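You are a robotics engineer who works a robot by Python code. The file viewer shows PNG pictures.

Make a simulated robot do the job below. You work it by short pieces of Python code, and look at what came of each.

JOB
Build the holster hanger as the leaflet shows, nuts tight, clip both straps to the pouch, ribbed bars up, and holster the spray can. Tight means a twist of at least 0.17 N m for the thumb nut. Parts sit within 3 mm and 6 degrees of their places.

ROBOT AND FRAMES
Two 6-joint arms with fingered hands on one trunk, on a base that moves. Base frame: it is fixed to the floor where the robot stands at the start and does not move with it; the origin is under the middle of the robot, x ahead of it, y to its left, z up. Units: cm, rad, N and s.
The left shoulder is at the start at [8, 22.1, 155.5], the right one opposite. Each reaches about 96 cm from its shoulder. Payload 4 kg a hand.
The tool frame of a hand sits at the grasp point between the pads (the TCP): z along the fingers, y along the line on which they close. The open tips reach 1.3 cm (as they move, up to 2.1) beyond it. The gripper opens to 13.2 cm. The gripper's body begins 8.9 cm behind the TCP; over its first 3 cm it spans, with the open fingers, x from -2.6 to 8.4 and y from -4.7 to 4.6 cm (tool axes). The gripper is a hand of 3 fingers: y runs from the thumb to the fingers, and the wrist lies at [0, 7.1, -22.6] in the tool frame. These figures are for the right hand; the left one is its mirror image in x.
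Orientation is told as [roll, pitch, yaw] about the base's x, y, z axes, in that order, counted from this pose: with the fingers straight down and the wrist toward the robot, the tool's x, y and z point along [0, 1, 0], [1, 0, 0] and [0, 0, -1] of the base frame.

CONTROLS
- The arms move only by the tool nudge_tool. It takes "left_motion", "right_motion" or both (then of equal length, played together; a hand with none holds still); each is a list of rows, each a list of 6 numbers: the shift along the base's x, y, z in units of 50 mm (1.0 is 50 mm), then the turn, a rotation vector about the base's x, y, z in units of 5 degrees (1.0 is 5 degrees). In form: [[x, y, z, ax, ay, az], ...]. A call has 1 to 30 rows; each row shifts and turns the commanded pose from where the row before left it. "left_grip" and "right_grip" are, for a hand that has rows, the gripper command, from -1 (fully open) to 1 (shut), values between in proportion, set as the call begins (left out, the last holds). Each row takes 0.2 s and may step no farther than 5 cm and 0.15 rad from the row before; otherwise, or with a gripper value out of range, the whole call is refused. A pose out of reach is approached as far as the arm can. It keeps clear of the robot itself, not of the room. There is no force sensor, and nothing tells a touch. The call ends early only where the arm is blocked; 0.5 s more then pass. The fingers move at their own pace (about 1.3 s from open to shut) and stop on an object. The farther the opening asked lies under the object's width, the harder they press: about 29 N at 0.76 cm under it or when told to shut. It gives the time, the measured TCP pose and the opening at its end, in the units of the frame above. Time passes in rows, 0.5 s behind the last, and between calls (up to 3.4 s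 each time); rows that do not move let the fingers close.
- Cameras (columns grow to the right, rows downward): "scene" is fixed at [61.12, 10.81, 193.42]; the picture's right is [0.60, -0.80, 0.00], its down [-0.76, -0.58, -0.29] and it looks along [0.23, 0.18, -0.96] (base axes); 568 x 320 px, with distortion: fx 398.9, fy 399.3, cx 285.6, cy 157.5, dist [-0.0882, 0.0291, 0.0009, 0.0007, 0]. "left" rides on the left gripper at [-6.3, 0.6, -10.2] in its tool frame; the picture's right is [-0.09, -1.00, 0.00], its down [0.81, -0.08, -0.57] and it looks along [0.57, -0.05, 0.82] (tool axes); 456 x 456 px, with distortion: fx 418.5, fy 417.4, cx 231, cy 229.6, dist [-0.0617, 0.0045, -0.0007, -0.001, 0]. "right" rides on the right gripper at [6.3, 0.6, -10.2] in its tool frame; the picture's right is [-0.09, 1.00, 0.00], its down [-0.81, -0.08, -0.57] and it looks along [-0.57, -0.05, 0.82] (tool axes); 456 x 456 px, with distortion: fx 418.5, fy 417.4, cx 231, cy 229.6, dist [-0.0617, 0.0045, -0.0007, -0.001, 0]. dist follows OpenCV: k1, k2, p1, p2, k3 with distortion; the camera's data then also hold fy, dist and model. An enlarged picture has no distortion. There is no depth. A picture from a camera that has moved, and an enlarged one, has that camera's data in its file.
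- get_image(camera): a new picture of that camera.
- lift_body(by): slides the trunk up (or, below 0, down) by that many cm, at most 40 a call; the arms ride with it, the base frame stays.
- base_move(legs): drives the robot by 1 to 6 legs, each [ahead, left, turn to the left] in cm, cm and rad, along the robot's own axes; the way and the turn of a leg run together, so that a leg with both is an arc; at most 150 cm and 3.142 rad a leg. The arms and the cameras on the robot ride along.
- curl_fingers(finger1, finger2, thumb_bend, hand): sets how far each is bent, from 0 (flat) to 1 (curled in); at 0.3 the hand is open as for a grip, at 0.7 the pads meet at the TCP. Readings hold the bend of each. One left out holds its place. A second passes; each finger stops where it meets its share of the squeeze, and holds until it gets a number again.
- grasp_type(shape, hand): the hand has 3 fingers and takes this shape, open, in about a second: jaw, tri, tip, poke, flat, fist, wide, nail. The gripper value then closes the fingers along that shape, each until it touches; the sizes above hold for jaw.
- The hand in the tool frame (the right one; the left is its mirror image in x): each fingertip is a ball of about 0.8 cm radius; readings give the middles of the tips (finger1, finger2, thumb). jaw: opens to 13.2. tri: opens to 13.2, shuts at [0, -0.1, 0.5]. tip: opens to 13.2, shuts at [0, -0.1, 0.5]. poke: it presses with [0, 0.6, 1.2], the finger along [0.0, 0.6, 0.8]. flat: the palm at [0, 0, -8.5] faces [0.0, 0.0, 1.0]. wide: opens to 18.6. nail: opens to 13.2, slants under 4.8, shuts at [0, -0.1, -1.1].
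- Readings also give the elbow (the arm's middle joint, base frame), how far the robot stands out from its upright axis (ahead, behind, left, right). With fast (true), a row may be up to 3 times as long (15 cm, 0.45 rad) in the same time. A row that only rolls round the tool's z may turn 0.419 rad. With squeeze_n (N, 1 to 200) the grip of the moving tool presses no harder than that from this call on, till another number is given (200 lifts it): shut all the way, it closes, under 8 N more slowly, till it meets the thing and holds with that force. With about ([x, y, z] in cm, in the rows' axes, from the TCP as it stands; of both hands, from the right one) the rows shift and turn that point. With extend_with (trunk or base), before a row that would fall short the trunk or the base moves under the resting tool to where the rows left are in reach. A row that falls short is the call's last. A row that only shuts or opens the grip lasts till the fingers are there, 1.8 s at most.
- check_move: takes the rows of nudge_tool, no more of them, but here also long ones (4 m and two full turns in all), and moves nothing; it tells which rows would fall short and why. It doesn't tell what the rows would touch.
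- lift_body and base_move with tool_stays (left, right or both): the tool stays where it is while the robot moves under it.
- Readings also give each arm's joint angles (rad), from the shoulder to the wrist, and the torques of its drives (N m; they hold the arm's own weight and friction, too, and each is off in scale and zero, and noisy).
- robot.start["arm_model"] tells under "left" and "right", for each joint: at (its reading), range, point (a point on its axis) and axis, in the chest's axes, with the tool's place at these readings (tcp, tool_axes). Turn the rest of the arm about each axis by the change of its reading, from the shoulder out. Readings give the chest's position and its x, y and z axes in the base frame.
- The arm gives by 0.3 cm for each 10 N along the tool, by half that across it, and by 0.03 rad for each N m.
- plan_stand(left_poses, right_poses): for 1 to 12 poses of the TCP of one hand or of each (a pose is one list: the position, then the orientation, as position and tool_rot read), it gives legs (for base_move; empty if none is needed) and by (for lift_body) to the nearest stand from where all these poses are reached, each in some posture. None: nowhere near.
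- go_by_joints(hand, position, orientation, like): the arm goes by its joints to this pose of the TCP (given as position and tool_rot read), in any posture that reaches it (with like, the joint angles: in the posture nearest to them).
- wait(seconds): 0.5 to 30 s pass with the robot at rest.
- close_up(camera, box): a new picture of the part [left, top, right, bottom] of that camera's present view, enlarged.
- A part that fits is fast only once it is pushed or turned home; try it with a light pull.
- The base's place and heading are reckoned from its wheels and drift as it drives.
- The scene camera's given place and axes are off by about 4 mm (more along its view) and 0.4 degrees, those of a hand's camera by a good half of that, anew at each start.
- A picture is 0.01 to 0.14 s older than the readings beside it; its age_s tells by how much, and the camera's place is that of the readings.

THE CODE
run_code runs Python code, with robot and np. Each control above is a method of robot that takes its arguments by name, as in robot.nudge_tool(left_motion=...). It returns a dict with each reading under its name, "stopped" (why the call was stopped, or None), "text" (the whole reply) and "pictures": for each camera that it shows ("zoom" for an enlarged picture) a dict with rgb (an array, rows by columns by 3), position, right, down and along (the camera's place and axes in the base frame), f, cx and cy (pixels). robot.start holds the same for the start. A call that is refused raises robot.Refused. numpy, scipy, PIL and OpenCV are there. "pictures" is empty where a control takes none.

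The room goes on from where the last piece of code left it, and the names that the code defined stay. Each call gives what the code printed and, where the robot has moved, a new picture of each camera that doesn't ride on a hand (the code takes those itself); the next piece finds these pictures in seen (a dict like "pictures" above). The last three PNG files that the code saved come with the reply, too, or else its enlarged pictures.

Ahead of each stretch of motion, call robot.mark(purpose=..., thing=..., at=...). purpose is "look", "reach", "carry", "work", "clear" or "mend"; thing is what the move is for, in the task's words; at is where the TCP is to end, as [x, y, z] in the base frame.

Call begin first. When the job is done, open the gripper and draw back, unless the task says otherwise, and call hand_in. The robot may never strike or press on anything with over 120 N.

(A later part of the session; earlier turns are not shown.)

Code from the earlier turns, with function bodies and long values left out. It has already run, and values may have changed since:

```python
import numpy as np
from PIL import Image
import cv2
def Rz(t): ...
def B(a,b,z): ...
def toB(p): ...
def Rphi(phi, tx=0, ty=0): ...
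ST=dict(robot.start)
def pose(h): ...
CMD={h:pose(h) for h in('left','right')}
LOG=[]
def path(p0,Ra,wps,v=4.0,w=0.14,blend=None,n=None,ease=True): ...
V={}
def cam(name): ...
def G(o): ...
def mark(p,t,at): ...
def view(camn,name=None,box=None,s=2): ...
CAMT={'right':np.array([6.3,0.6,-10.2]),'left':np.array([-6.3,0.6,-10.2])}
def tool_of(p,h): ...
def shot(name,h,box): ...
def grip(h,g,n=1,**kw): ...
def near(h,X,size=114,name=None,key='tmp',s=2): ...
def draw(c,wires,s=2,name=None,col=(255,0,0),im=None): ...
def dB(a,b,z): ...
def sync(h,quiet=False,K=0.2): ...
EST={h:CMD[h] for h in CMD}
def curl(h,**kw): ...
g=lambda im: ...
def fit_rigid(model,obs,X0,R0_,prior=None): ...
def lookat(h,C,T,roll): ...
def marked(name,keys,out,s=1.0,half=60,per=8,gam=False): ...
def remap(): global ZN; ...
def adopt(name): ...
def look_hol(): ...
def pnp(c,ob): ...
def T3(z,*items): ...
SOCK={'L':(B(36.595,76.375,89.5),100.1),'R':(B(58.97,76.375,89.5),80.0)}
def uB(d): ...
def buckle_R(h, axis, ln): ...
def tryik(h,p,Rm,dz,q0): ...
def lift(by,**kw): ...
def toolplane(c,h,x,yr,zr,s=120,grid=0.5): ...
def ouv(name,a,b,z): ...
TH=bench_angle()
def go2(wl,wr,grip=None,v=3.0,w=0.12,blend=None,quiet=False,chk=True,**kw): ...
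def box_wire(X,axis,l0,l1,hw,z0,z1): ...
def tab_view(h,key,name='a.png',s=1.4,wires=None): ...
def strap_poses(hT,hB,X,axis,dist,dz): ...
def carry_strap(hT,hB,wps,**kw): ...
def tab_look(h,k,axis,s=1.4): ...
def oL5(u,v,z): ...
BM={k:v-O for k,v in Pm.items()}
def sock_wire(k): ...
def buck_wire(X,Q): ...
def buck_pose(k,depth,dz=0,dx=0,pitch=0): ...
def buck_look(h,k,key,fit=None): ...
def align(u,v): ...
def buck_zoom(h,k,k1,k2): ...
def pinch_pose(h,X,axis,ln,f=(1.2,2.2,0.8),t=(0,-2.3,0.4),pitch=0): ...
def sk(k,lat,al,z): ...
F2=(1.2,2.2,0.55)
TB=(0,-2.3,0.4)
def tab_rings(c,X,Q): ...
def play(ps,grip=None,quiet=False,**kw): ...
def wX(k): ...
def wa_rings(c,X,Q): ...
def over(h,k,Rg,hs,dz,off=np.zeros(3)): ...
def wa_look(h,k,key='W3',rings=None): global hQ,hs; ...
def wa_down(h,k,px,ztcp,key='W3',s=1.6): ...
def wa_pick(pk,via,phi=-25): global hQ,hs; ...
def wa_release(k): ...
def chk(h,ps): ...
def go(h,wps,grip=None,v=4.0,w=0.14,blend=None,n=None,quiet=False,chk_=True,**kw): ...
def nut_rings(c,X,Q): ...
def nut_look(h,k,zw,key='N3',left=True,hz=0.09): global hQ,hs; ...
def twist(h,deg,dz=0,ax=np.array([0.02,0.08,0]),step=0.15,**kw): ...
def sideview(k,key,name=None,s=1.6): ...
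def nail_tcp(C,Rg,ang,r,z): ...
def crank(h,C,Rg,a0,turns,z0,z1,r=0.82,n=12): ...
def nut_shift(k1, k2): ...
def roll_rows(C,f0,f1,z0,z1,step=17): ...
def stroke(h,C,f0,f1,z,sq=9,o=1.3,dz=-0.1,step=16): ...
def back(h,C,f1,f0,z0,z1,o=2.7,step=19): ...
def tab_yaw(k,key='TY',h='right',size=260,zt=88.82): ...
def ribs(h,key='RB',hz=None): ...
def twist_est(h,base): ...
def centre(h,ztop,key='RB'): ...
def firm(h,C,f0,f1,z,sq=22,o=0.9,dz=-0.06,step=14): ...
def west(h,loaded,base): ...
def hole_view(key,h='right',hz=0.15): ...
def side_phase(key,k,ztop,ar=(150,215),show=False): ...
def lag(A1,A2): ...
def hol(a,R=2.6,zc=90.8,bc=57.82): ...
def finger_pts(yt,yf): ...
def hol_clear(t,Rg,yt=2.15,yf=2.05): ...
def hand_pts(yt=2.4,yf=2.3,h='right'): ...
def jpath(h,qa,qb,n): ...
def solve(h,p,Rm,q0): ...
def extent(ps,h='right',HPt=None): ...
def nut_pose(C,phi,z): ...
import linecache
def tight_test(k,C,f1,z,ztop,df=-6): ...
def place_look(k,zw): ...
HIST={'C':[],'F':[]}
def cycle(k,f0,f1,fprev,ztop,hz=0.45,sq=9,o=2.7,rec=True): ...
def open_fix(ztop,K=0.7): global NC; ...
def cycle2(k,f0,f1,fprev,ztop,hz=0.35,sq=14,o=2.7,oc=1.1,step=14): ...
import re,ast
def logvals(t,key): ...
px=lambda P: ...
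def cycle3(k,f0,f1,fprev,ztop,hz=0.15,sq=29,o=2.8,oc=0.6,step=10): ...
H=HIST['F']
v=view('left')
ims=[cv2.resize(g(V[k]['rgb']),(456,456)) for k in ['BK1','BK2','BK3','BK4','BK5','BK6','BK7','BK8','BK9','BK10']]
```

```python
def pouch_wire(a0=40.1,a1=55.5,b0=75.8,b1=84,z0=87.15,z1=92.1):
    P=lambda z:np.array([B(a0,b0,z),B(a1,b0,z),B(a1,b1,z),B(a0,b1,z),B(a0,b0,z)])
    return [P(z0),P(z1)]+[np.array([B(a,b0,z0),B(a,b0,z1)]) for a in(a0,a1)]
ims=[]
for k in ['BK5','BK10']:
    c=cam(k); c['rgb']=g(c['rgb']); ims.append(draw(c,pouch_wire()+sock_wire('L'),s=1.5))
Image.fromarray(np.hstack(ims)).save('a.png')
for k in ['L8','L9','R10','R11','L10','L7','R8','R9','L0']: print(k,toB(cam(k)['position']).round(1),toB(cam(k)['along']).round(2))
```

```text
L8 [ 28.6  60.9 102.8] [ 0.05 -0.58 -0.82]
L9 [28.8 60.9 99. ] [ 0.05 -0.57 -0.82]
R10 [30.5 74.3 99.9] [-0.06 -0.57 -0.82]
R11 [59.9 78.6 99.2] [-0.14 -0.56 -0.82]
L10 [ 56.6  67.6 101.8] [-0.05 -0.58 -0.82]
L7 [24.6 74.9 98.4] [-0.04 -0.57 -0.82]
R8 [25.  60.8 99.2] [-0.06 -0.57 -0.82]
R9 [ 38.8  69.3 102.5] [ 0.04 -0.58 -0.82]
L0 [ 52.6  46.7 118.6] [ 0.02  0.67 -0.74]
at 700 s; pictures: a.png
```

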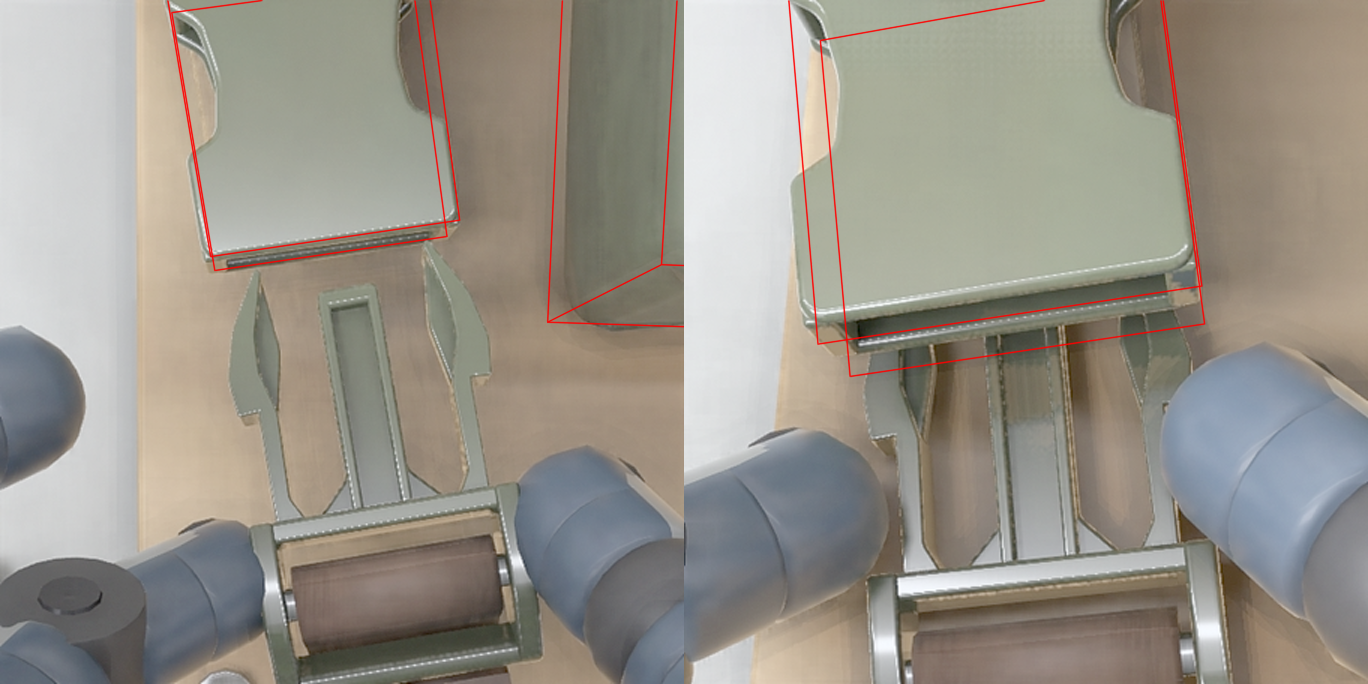

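```python
def fpts(h,yt,y1,y2):
    P=[]; sx=1 if h=='right' else -1
    for s_ in np.arange(0,5.2,0.25):
        r=0.83+0.1*min(s_,1)+(0.12 if 1.5<s_<2.8 else 0)
        P+=[(0,-yt-0.643*s_,0.4-0.766*s_,r),(1.22*sx,y1+0.643*s_,0.5-0.766*s_,r),(-1.22*sx,y2+0.643*s_,0.5-0.766*s_,r)]
    return np.array(P)
def pouch_clear(t,Rg,h='right',yt=2.3,y1=2.2,y2=2.8):
    F=fpts(h,yt,y1,y2); X=toB(t+F[:,:3]@Rg.T); r=0.85
    d=np.c_[np.maximum(np.maximum(40.1+r-X[:,0],X[:,0]-55.5+r),0),np.maximum(75.8+r-X[:,1],0),np.maximum(X[:,2]-92.1+r,0)]
    return round(float((np.linalg.norm(d,axis=1)-r-F[:,3]).min()),2)
F1=(-1.2,2.2,0.52)
def bgrip(h,k,al,z,ln,lat=0,dax=0): return pinch_pose(h,sk(k,lat,al,z),SOCK[k][1]+dax,ln,f=F1,t=TB)
for ln in(0,10,20,30):
    print(ln,[(al,pouch_clear(*bgrip('right','L',al,90.1,ln))) for al in(-2.6,-2.2,-1.8,-1.5,-1.2,-1.0)])
print('pick',[(al,pouch_clear(*bgrip('right','L',al,88.27,0),yt=2.85,y1=2.75)) for al in(-2.6,-2.4,-2.2)])
q=np.array(ST['right_joint angles'])
for dz in(0,-4,-8,-12):
    print(dz,[tryik('right',*bgrip('right','L',al,z_,ln),dz,q) for al,z_,ln in((-2.4,88.3,0),(-1.5,90,25))],tryik('right',*bgrip('right','L',-2.6,93.0-dz,0),0,q))
pl,Rl=CMD['left']; cl=tool_of; C0=cam('BR0')['position']; print(toB(C0),toB(pl))
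ql=np.array(ST['left_joint angles']); rc=cam('BR0'); 
al=rc['along']; rt=np.cross([0,0,1.],al); rt/=np.linalg.norm(rt); dn=np.cross(al,rt); roll0=np.degrees(np.arctan2(rc['right']@dn,rc['right']@rt)); print(roll0,toB(al))
for Cc in[(14.5,63,105),(15,66,103)]:
  for dz in(0,-8,-12):
    p_,R_=lookat('left',B(*Cc),B(38,72,89.5),roll0); print(Cc,dz,toB(p_).round(1),tryik('left',p_,R_,dz,ql))
```

```text
0 [(-2.6, 0.67), (-2.2, 0.31), (-1.8, -0.04), (-1.5, -0.3), (-1.2, -0.53), (-1.0, -0.68)]
10 [(-2.6, 0.89), (-2.2, 0.52), (-1.8, 0.16), (-1.5, -0.1), (-1.2, -0.35), (-1.0, -0.5)]
20 [(-2.6, 1.1), (-2.2, 0.72), (-1.8, 0.35), (-1.5, 0.08), (-1.2, -0.18), (-1.0, -0.34)]
30 [(-2.6, 1.19), (-2.2, 0.86), (-1.8, 0.53), (-1.5, 0.26), (-1.2, -0.01), (-1.0, -0.18)]
pick [(-2.6, 0.66), (-2.4, 0.46), (-2.2, 0.27)]
0 [(array([-0.37,  0.66,  0.  ,  0.43,  0.75, -1.03,  1.47]), np.float64(1.67)), (array([-0.37,  0.35,  0.  ,  0.89,  0.93, -0.83,  1.18]), np.float64(0.01))] (array([-0.37,  0.6 ,  0.  ,  0.66,  0.71, -1.16,  1.58]), np.float64(0.0))
-4 [(array([-0.37,  0.63,  0.  ,  0.58,  0.73, -1.12,  1.55]), np.float64(0.0)), (array([-0.37,  0.29,  0.  ,  1.09,  0.84, -0.93,  1.33]), np.float64(0.0))] (array([-0.37,  0.54,  0.  ,  0.89,  0.68, -1.29,  1.7 ]), np.float64(0.0))
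-8 [(array([-0.37,  0.55,  0.  ,  0.85,  0.68, -1.27,  1.67]), np.float64(0.0)), (array([-0.37,  0.26,  0.  ,  1.25,  0.77, -1.02,  1.44]), np.float64(0.0))] (array([-0.37,  0.51,  0.  ,  1.06,  0.66, -1.4 ,  1.78]), np.float64(0.0))
-12 [(array([-0.37,  0.52,  0.  ,  1.02,  0.66, -1.38,  1.76]), np.float64(0.0)), (array([-0.37,  0.25,  0.  ,  1.39,  0.73, -1.11,  1.54]), np.float64(0.0))] (array([-0.37,  0.5 ,  0.  ,  1.18,  0.65, -1.49,  1.86]), np.float64(0.0))
[ 15.702  61.295 106.936] [ 26.048  60.618 100.502]
57.81063361593145 [ 0.854 -0.099 -0.51 ]
(14.5, 63, 105) 0 [23.6 67.1 98.4] (array([ 0.02, -0.34,  0.  ,  1.62,  2.17, -0.38,  0.92]), np.float64(0.0))
(14.5, 63, 105) -8 [23.6 67.1 98.4] (array([ 0.02, -0.4 ,  0.  ,  1.91,  1.55, -0.31,  1.57]), np.float64(0.0))
(14.5, 63, 105) -12 [23.6 67.1 98.4] (array([ 0.02, -0.41,  0.  ,  2.03,  1.21, -0.33,  1.93]), np.float64(0.01))
(15, 66, 103) 0 [24.8 69.2 96.8] (array([ 0.09, -0.24,  0.  ,  1.48,  2.07, -0.56,  1.01]), np.float64(0.0))
(15, 66, 103) -8 [24.8 69.2 96.8] (array([ 0.09, -0.31,  0.  ,  1.78,  1.68, -0.49,  1.45]), np.float64(0.0))
(15, 66, 103) -12 [24.8 69.2 96.8] (array([ 0.09, -0.33,  0.  ,  1.91,  1.47, -0.49,  1.69]), np.float64(0.0))
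at 700 s; pictures: none, as the robot has not moved
```

```python
p,Rg=CMD['right']
mark('clear','thumb nut',p+[0,0,3])
grip('right',G(3.0),1)
pl_,Rl_=lookat('left',B(14.5,63.5,105),B(38,72,89.5),roll0)
print('left tips',[toB(pl_+Rl_@np.array(x)).round(1) for x in([0,7.4,.5],[0,-7.5,.4])])
th,Rh=bgrip('right','L',-2.9,93.6,0)
wr=[(p+dB(0,-0.15,2.6),Rphi(-40),1.4),(B(46.5,55,96.8),Rphi(-32)),(B(40,67,96.5),Rphi(-12)),(th,Rh,2.0)]
ps=path(*CMD['right'],wr,v=4.0,w=0.12); print(len(ps),[round(float(hol_clear(*x,2.7,2.6)),1) for x in ps],pouch_clear(th,Rh,yt=2.9,y1=2.8))
mark('reach','left buckle',bgrip('right','L',-2.5,88.3,0)[0])
go2([(pl_,Rl_)],wr,grip={'right':G(3.9)},v=4.0)
lift(-12,tool_stays='both')
near('right',sk('L',0,-1.2,88),230,key='BA'); c=cam('BA'); Image.fromarray(cv2.resize(g(c['rgb']),None,fx=2,fy=2,interpolation=cv2.INTER_CUBIC)).save('a.png')
near('left',sk('L',0,-2.2,89),110,key='BB'); c=cam('BB'); Image.fromarray(cv2.resize(g(c['rgb']),None,fx=2,fy=2,interpolation=cv2.INTER_CUBIC)).save('b.png')
```

```text
open 2.73 bend [0.63, 0.67, 0.62] tips [[1.2, 1.98, 0.42], [-1.19, 1.48, 0.29], [0.13, -1.92, 0.28]]
left tips [array([21.5, 63.2, 92.7]), array([ 26.3,  72.3, 103.5])]
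12 [-0.0, 0.7, 1.2, 1.8, 2.0, 2.3, 4.2, 6.3, 7.7, 9.1, 10.4, 10.9] 2.09
sim left rows 12 worst 0.01 margin 0.67 jump 0.08 q [ 0.038 -0.329  0.     1.616  2.104 -0.399  0.977]
sim right rows 12 worst 0.01 margin 0.50 jump 0.15 q [-0.369  0.57   0.     0.737  0.701 -1.194  1.612]
left at [23.69  67.461 98.366] phi -118.0 miss [-0.033  0.041 -0.044] (cam-tcp [-0.005  0.022 -0.178] ) rot [0.    0.002 0.   ] open 13.14 chest 158.84
right at [37.118 72.905 94.039] phi -4.7 miss [ 0.077 -0.023 -0.09 ] (cam-tcp [0.014 0.066 0.014] ) rot [ 0.    -0.004  0.003] open 4.0 chest 158.84
lift -12.25 None
left at [23.73  67.411 98.383] phi -117.9 miss [ 0.08  -0.099  0.034] (cam-tcp [ 0.074 -0.04   0.06 ] ) rot [-0.     0.001 -0.   ] open 13.14 chest 146.59
right at [37.133 72.969 94.059] phi -4.6 miss [0.03  0.128 0.04 ] (cam-tcp [-0.092  0.106 -0.182] ) rot [-0.    -0.003  0.003] open 4.0 chest 146.59
at 707 s; pictures: scene, a.png, b.png
```

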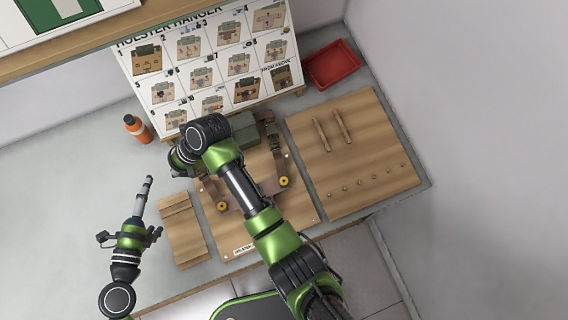

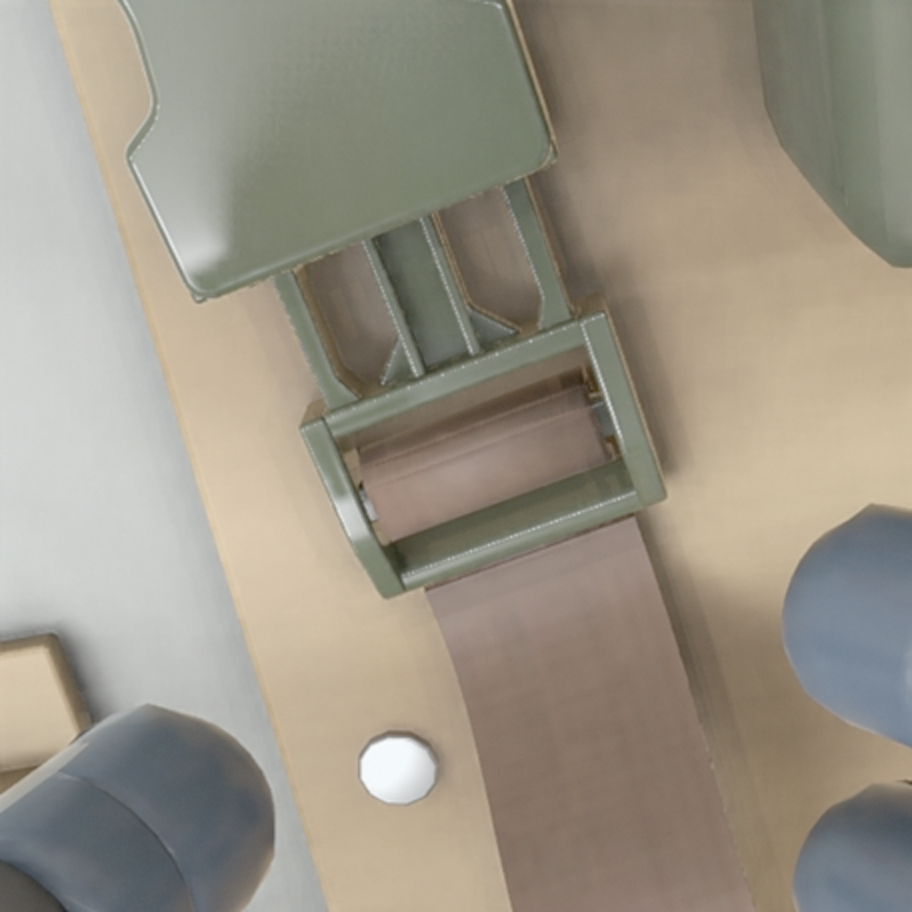

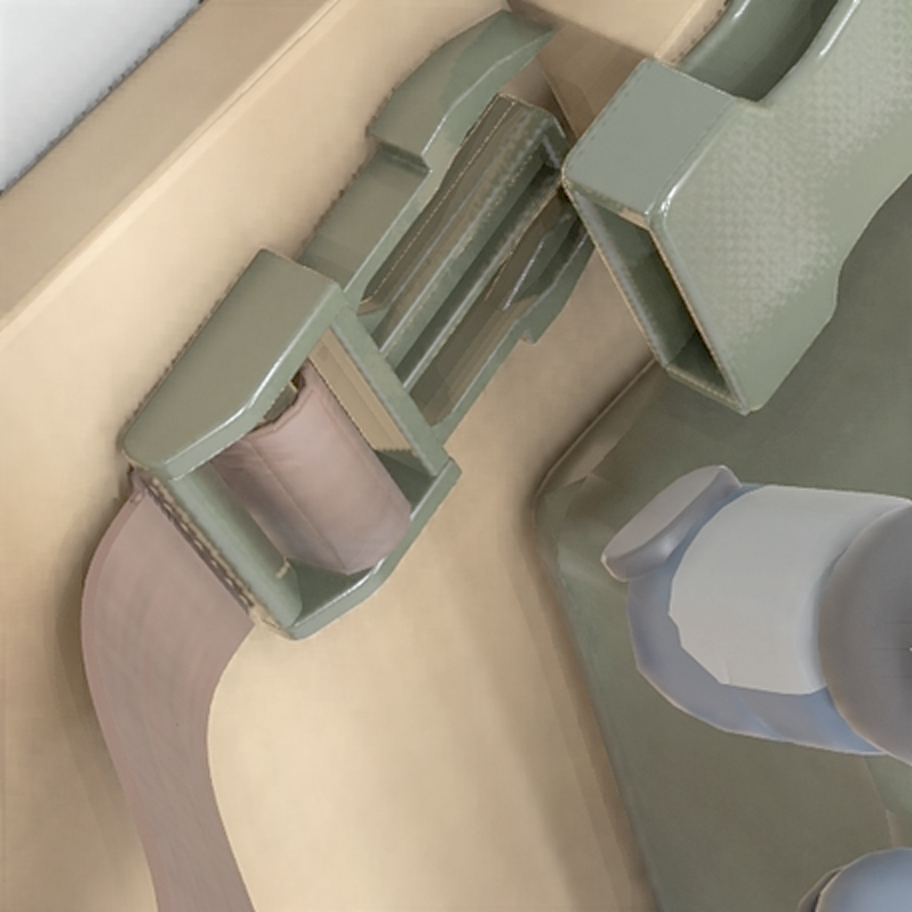

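```python
cA=cam('BA'); cB=cam('BB'); s2=lambda u,v:((u+.5)/2-.5,(v+.5)/2-.5)
BM2={k:np.array(v,float) for k,v in BM.items()}
BM2.update(fbL=np.array([-1.65,0,-0.43]),bbL=np.array([-1.65,-2.14,-0.43]),fbR=np.array([1.65,0,-0.43]),bbR=np.array([1.65,-2.14,-0.43]))
obs=[(cA,'fL',s2(302,426)),(cA,'fR',s2(606,311)),(cA,'baL',s2(386,598)),(cA,'baR',s2(665,497)),
     (cB,'fL',s2(338,283)),(cB,'fR',s2(459,463)),(cB,'baL',s2(165,478)),(cB,'baR',s2(298,637)),(cB,'fbL',s2(262,249)),(cB,'bbL',s2(122,445)),(cB,'ptL',s2(556,32)),(cB,'shL',s2(421,156))]
Q0=Rz(TH+np.radians(10.1)); X0=sk('L',0,-1.6,87.6)
XB,QB=fit_rigid(BM2,obs,X0,Q0)
XA,QA=fit_rigid(BM2,obs[:4],X0,Q0,prior=[9,9,0.003,0.001,0.001,9])
def insock(k,X):
    d=X-SOCK[k][0]; ax=SOCK[k][1]; return np.array([d@uB(ax-90),d@uB(ax),X[2]]).round(2)
print(insock('L',XB),insock('L',XA))
SM={'tL':np.array([-1.64,0,0.5]),'tR':np.array([1.64,0,0.5]),'bL':np.array([-1.64,0,-0.5]),'bR':np.array([1.64,0,-0.5])}
so=[(cB,'tL',s2(660,222)),(cB,'tR',s2(748,414)),(cB,'bL',s2(562,178)),(cB,'bR',s2(664,372)),(cA,'tL',s2(196,300)),(cA,'tR',s2(556,160))]
XS,QS=fit_rigid(SM,so,SOCK['L'][0],Q0,prior=[9,9,9,0.001,0.001,0.01]); print(insock('L',XS))
for k in ['Ls','L0','L1','R1','S1','S2']: print(k,V[k]['rgb'].shape,round(V[k]['f']))
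import glob,os; print(len(glob.glob('*.png')),[f for f in glob.glob('*.png') if not f[0].isdigit()])
```

```text
pos [36.74  74.631 87.486] rot deg [-2.525  2.432 10.506] res [ 1.7  2.8  2.  -1.5  1.5  5.3  4.4  1.  -0.8 -0.8 -2.9  0.8  1.3 -2.6  1.4  1.6  0.3 -2.2 -3.1 -0.1  2.1 -3.9  2.7 -2.2]
pos [36.719 74.714 87.6  ] rot deg [ 0.007 -0.002  9.946] res [-1.4 -0.   0.6 -1.3 -1.6  1.3  2.4  0.6]
[-0.17 -1.73 87.49] [-0.18 -1.65 87.6 ]
pos [36.522 76.434 89.505] rot deg [-0.024  0.047  9.981] res [-2.9 -4.5  3.6  0.6  0.  -4.9  2.7 -0.6  3.2  4.4  4.2  1.9]
[-0.07  0.08 89.5 ]
Ls (456, 456, 3) 992
L0 (1826, 1822, 3) 1608
L1 (1826, 1822, 3) 1608
R1 (1826, 1822, 3) 1608
S1 (897, 929, 3) 2358
S2 (1049, 1115, 3) 2358
17 ['o3.png', 'mL.png', 'tray.png', 'L.png', 'leaf.png', 'a.png', 'R.png', 'c.png', 'L1.png', 'jig.png', 'leaf_r.png', 'ms.png', 'LR.png', 'o2.png', 'o.png', 'R1.png', 'b.png']
at 707 s; pictures: none, as the robot has not moved
```

View leaf.png

```text
The path leaf.png is not an absolute path, it should start with `/`. Maybe you meant /leaf.png?
```

```python
im=Image.open('leaf.png'); print(im.size, os.getcwd()); im.save('a.png')
im=Image.open('leaf_r.png'); print(im.size); im.save('b.png')
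```

```text
(1232, 866) /workdir/runs/start0
(2060, 1560)
at 707 s; pictures: a.png
```

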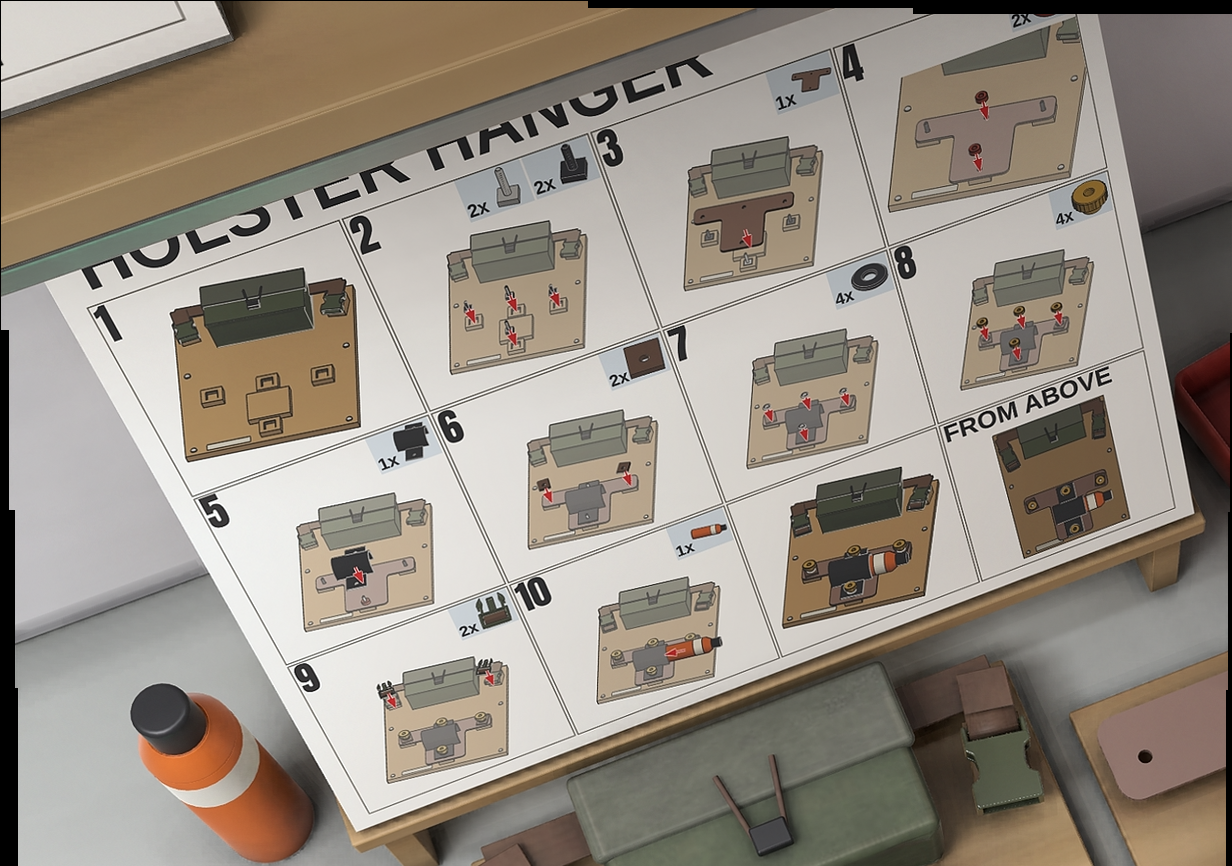

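```python
Xr=XA+QA@[0,-1.9,0.1]
near('right',Xr,100,key='T1'); near('left',Xr,76,key='T2')
Image.fromarray(np.hstack([cv2.resize(g(V[k]['rgb']),None,fx=1.7,fy=1.7,interpolation=cv2.INTER_CUBIC) for k in('T1','T2')])).save('a.png')
Image.fromarray(np.hstack([cv2.resize(g(V[k]['rgb'])[256:],None,fx=1.7,fy=1.7,interpolation=cv2.INTER_CUBIC) for k in('BK3','BK4')])).save('b.png')
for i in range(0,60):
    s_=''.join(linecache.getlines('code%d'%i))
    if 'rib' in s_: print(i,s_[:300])
```

```text
at 707 s; pictures: a.png, b.png
```

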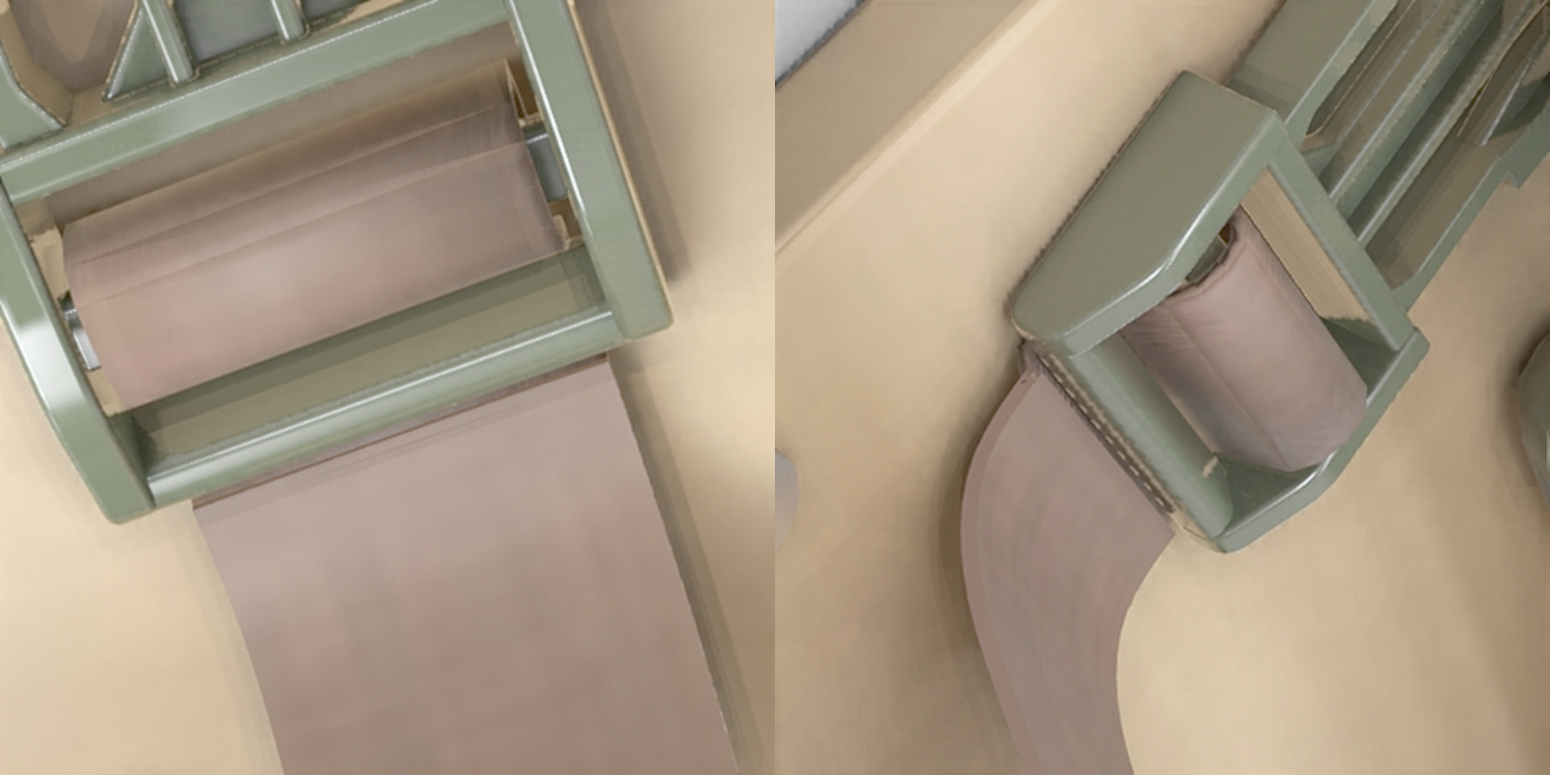

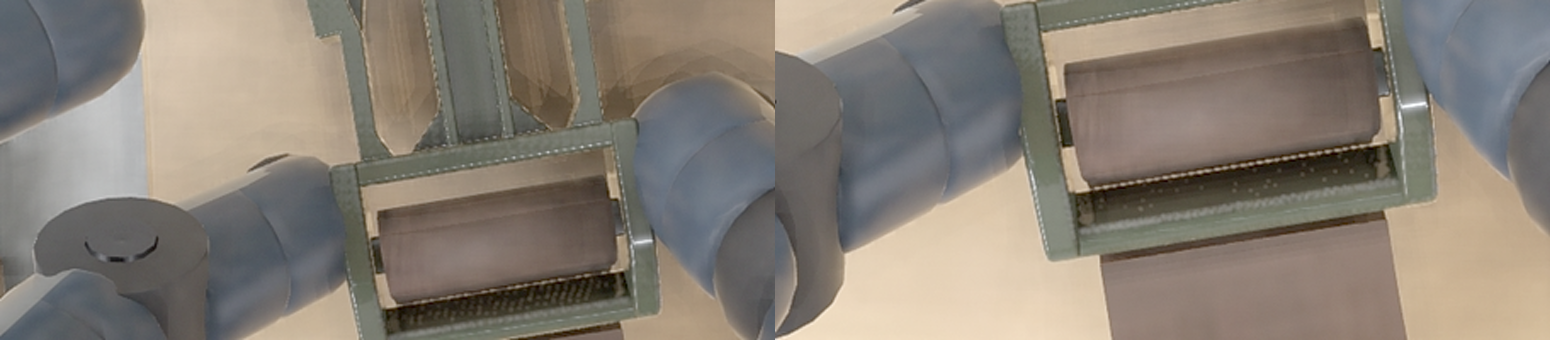

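```python
im=Image.open('leaf_r.png').convert('RGB'); im.resize((1030,780)).save('a.png')
c=cam('L0'); print(toB(c['position']))
Image.fromarray(cv2.resize(V['L0']['rgb'],None,fx=0.5,fy=0.5)).save('b.png')
```

```text
[ 52.584  46.72  118.551]
at 707 s; pictures: a.png, b.png
```

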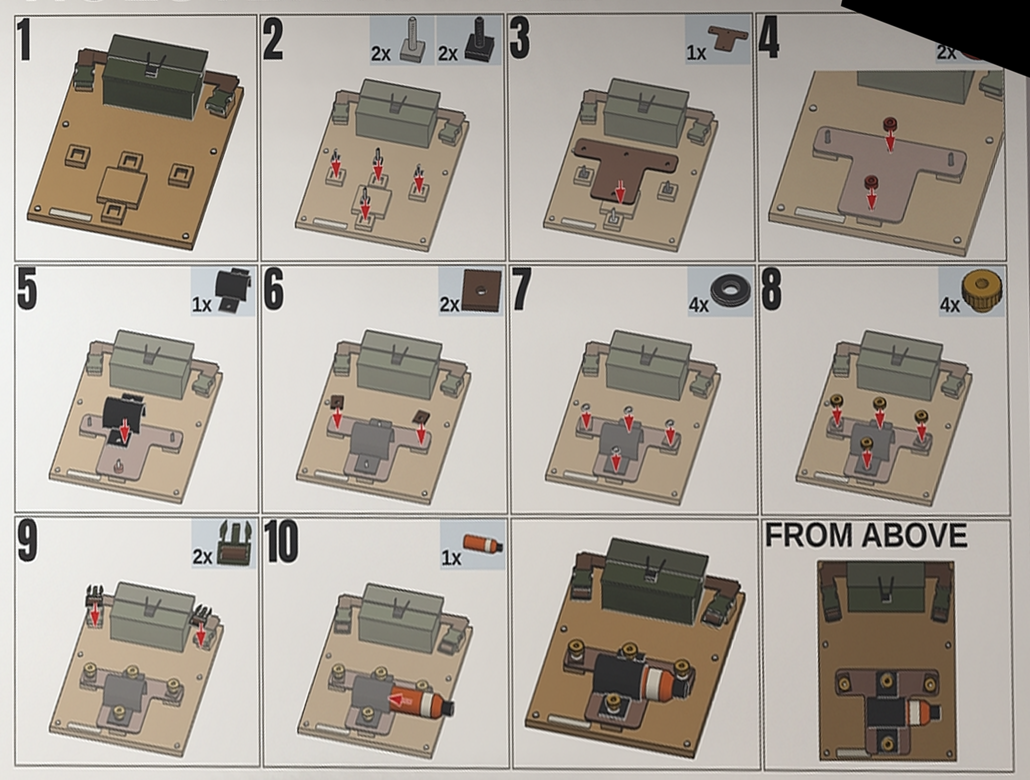

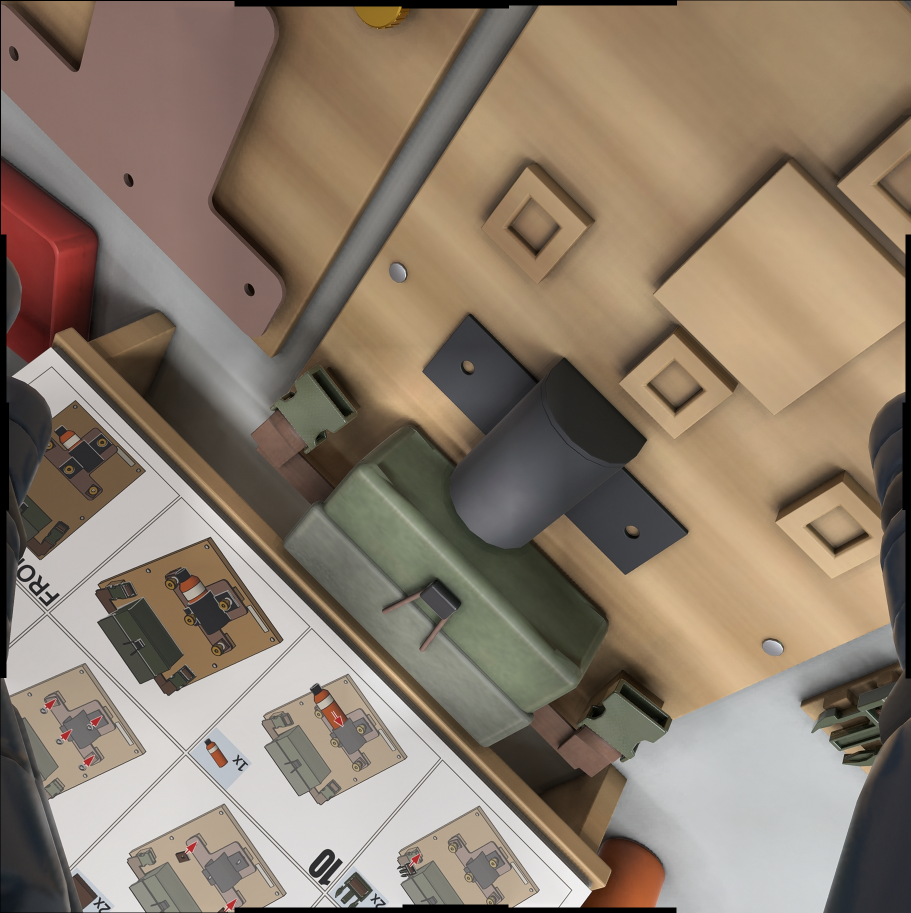

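```python
im=np.array(Image.open('leaf_r.png').convert('RGB')); a1=cv2.resize(g(im[1035:1145,415:525]),(660,660),interpolation=cv2.INTER_CUBIC)
a2=V['L0']['rgb'][1715:1825,655:765]; a2=cv2.resize(g(a2),(660,660),interpolation=cv2.INTER_CUBIC)
Image.fromarray(np.hstack([a1,a2])).save('a.png')
for k in('L1','R1','L0'):
    print(k,toB(cam(k)['position']),toB(cam(k)['along']))
Image.fromarray(cv2.resize(np.hstack([V['L1']['rgb'],V['R1']['rgb']]),None,fx=0.4,fy=0.4)).save('b.png')
```

```text
L1 [ 11.216  49.785 111.556] [ 0.78   0.254 -0.572]
R1 [ 75.569  46.056 111.987] [ 0.052  0.576 -0.816]
L0 [ 52.584  46.72  118.551] [ 0.024  0.668 -0.744]
at 707 s; pictures: a.png, b.png
```

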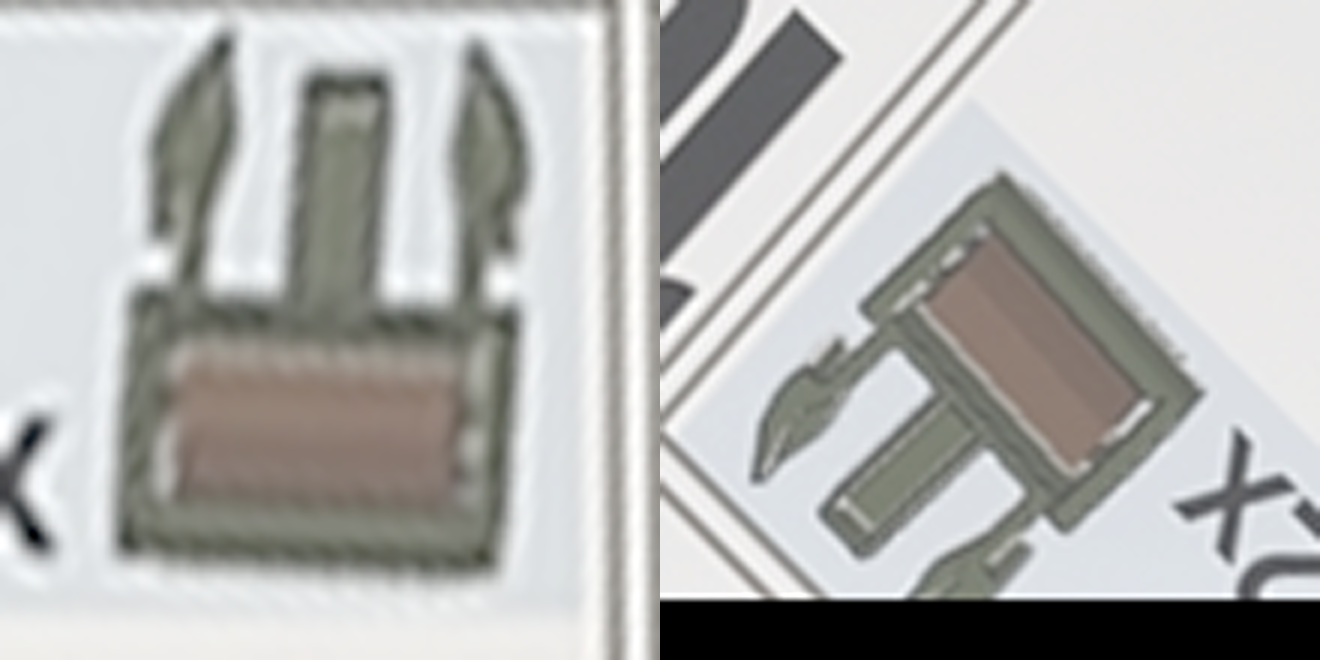

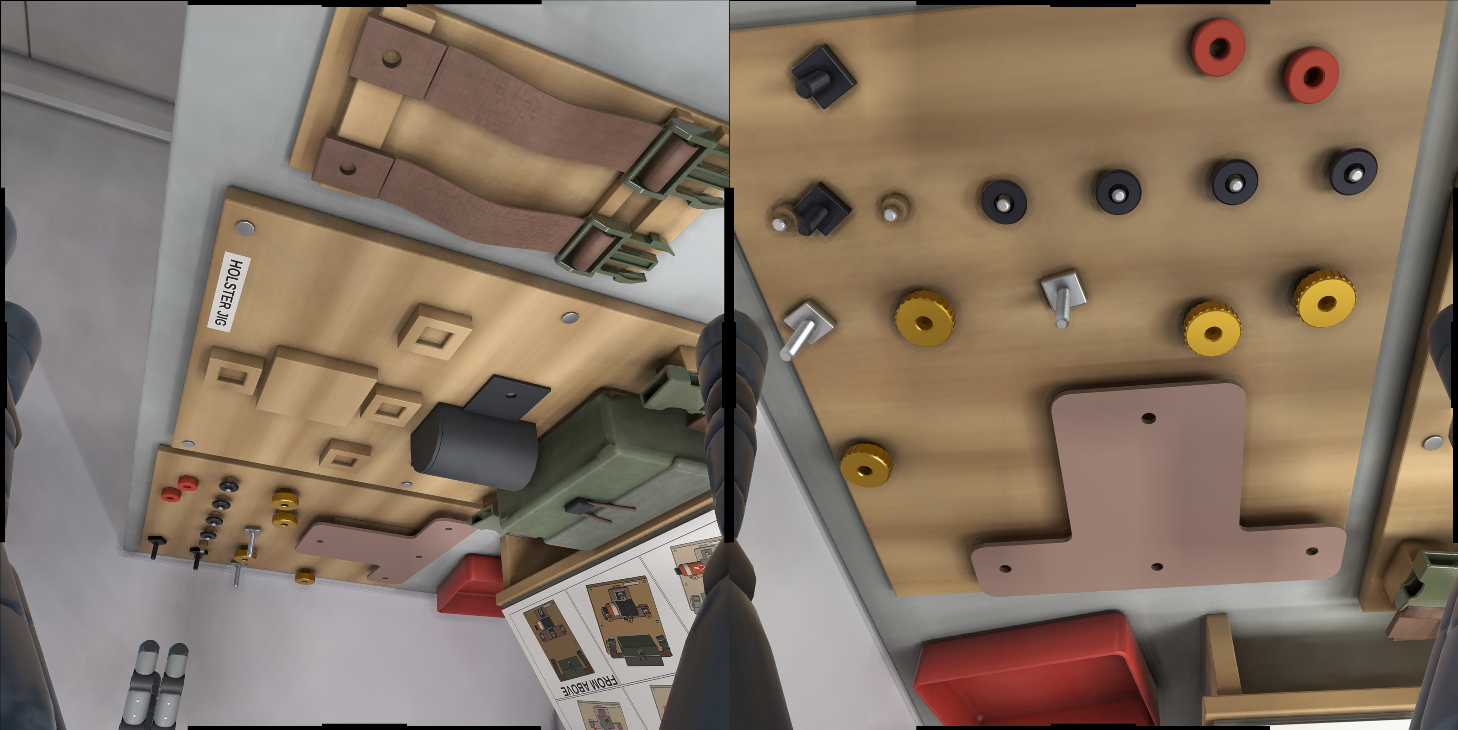

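```python
tg,Rg=bgrip('right','L',-2.42,88.30,0,lat=-0.17)
print(pouch_clear(tg,Rg,yt=2.9,y1=2.85))
mark('reach','left buckle',tg)
go('right',[(tg+[0,0,1.6],Rg,2.2),(tg,Rg,0.8)])
def two(k,al=-2.0,z=88.3,h='right',sa=230,sb=110,wire=None,keys=('BA','BB')):
    o='left' if h=='right' else 'right'
    sync(h,True,K=0); sync(o,True,K=0)
    near(h,sk(k,0,al,z),sa,key=keys[0]); near(o,sk(k,0,al-0.3,z+0.3),sb,key=keys[1])
    for key,nm in zip(keys,('a.png','b.png')):
        c=cam(key); c['rgb']=g(c['rgb']); draw(c,wire or [],s=2,name=nm)
    print(ST[h+'_fingertips'],ST[h+'_joint torques'])
two('L',sa=300)
```

```text
0.52
sim right rows 6 worst 0.01 margin 0.50 jump 0.05 q [-0.375  0.511  0.     1.042  0.656 -1.382  1.777]
right at [36.858 73.345 88.76 ] phi -4.6 miss [ 0.033 -0.04   0.012] (cam-tcp [ 0.103  0.105 -0.042] ) rot [-0.001 -0.003  0.004] open 4.0 chest 146.6
[[1.19, 2.71, 0.43], [-1.18, 2.78, 0.52], [0.09, -2.9, 0.38]] [-1.8, 19.78, 0.66, 8.36, 0.62, 0.26, 0.45]
at 709 s; pictures: scene, a.png, b.png
```

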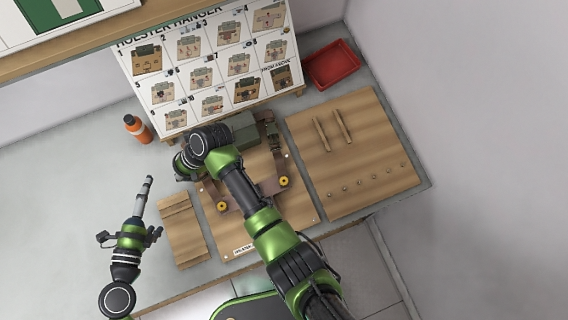

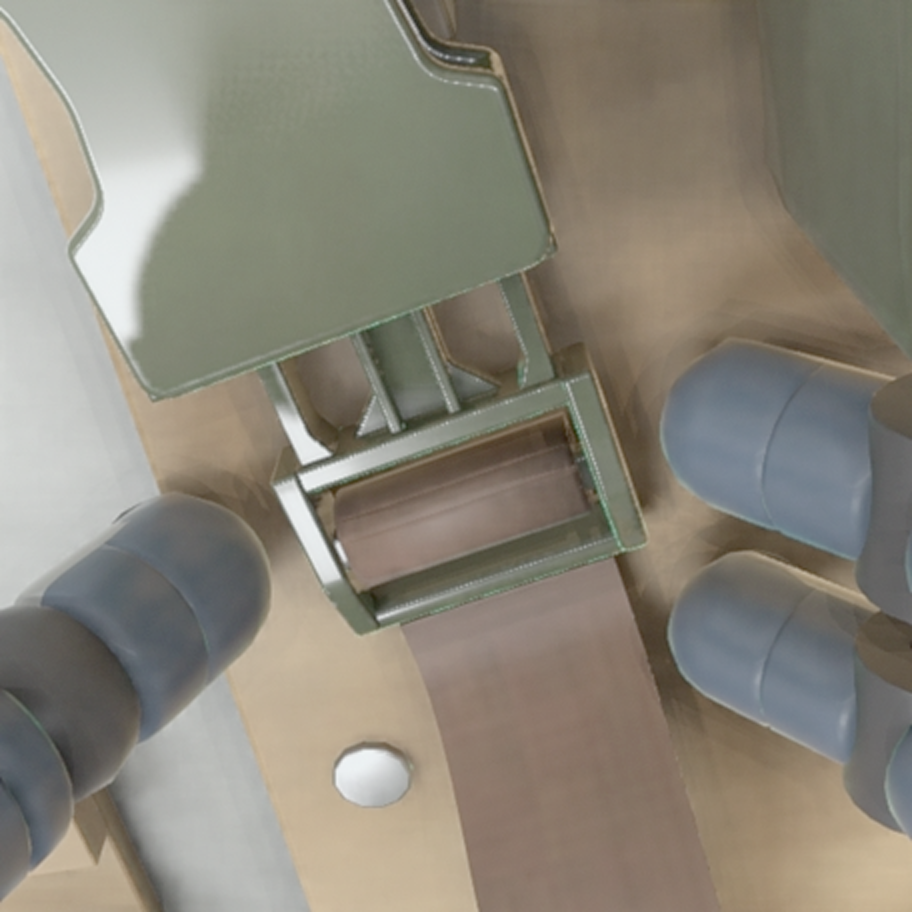

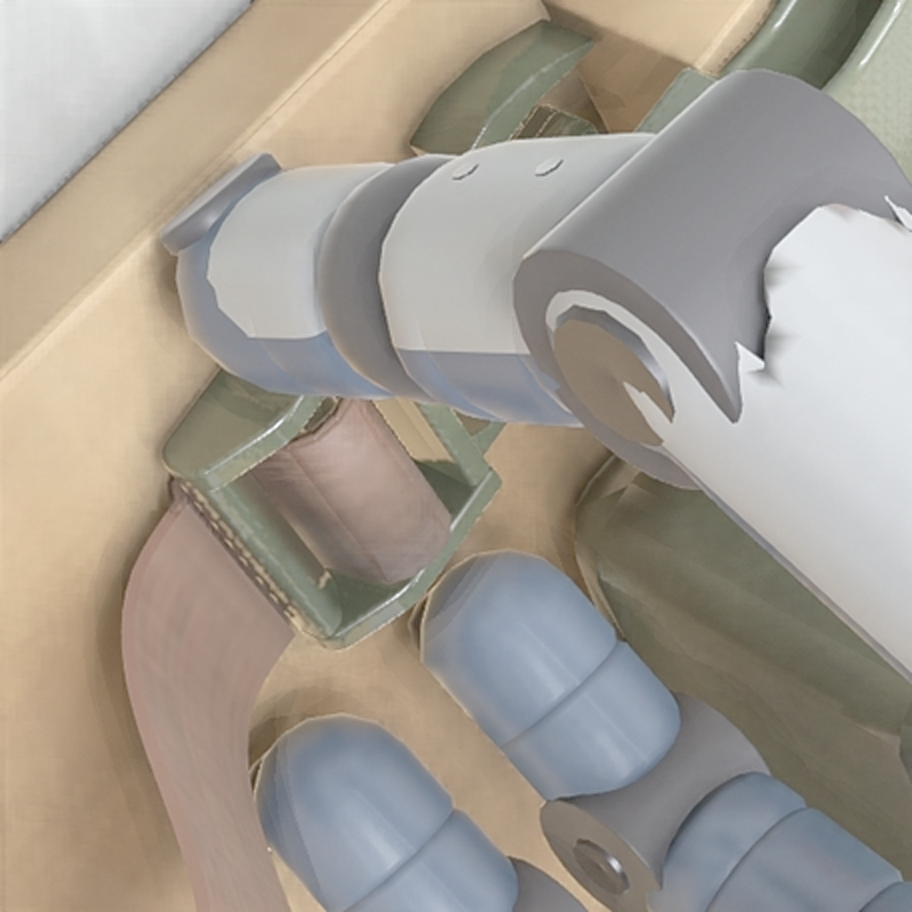

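```python
def tips_in_buckle(h,X,Q):
    p,Rm=EST[h]; return ((p+np.array(ST[h+'_fingertips'])@Rm.T-X)@Q).round(2)
cA=cam('BA')
obs=[(cA,'fL',s2(274,484)),(cA,'fR',s2(591,371)),(cA,'baL',s2(360,634)),(cA,'baR',s2(648,546))]
X1,Q1=fit_rigid(BM2,obs,XA,Q0,prior=[9,9,9,0.001,0.001,9]); print(insock('L',X1)); print(tips_in_buckle('right',X1,Q1))
p,Rm=EST['right']; print(toB(p),toB(cA['position']),toB(p+Rm@CAMT['right']))
```

```text
pos [36.696 74.66  87.462] rot deg [ 0.    -0.003  9.918] res [ 0.3 -0.6  0.2  0.6 -0.4  1.2 -0.2 -1.1]
[-0.21 -1.7  87.46]
[[ 2.87 -0.85  0.95]
 [ 2.34 -3.16  0.85]
 [-2.84 -0.51  0.84]]
[36.858 73.345 88.76 ] [37.767 79.656 99.021] [37.676 79.533 99.013]
at 709 s; pictures: none, as the robot has not moved
```

```python
b0=ST['right_joint torques']; p,Rg=CMD['right']; z0=pose('right')[0][2]
go('right',[(p+[0,0,-0.2],Rg)],v=0.3,blend=0); print(west('right',ST['right_joint torques'],b0),z0,pose('right')[0][2])
mark('carry','left buckle',bgrip('right','L',-3.3,90.1,0)[0])
curl('right',finger1=0.635,thumb_bend=0.635)
two('L',sa=300)
```

```text
right at [36.859 73.326 88.579] phi -4.5 miss [ 0.005 -0.094  0.099] (cam-tcp [-0.118  0.179  0.036] ) rot [-0.002 -0.     0.005] open 4.0 chest 146.61
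[ 0.85  0.4   1.67  0.06 -0.    0.08] 88.79 88.64
open 2.86 bend [0.63, 0.58, 0.63] tips [[1.25, 1.94, 0.54], [-1.18, 2.78, 0.52], [0.02, -2.2, 0.56]]
[[1.25, 1.94, 0.54], [-1.18, 2.78, 0.52], [0.02, -2.2, 0.56]] [-2.58, 16.02, -0.31, 8.13, 0.56, 0.35, 0.47]
at 711 s; pictures: scene, a.png, b.png
```

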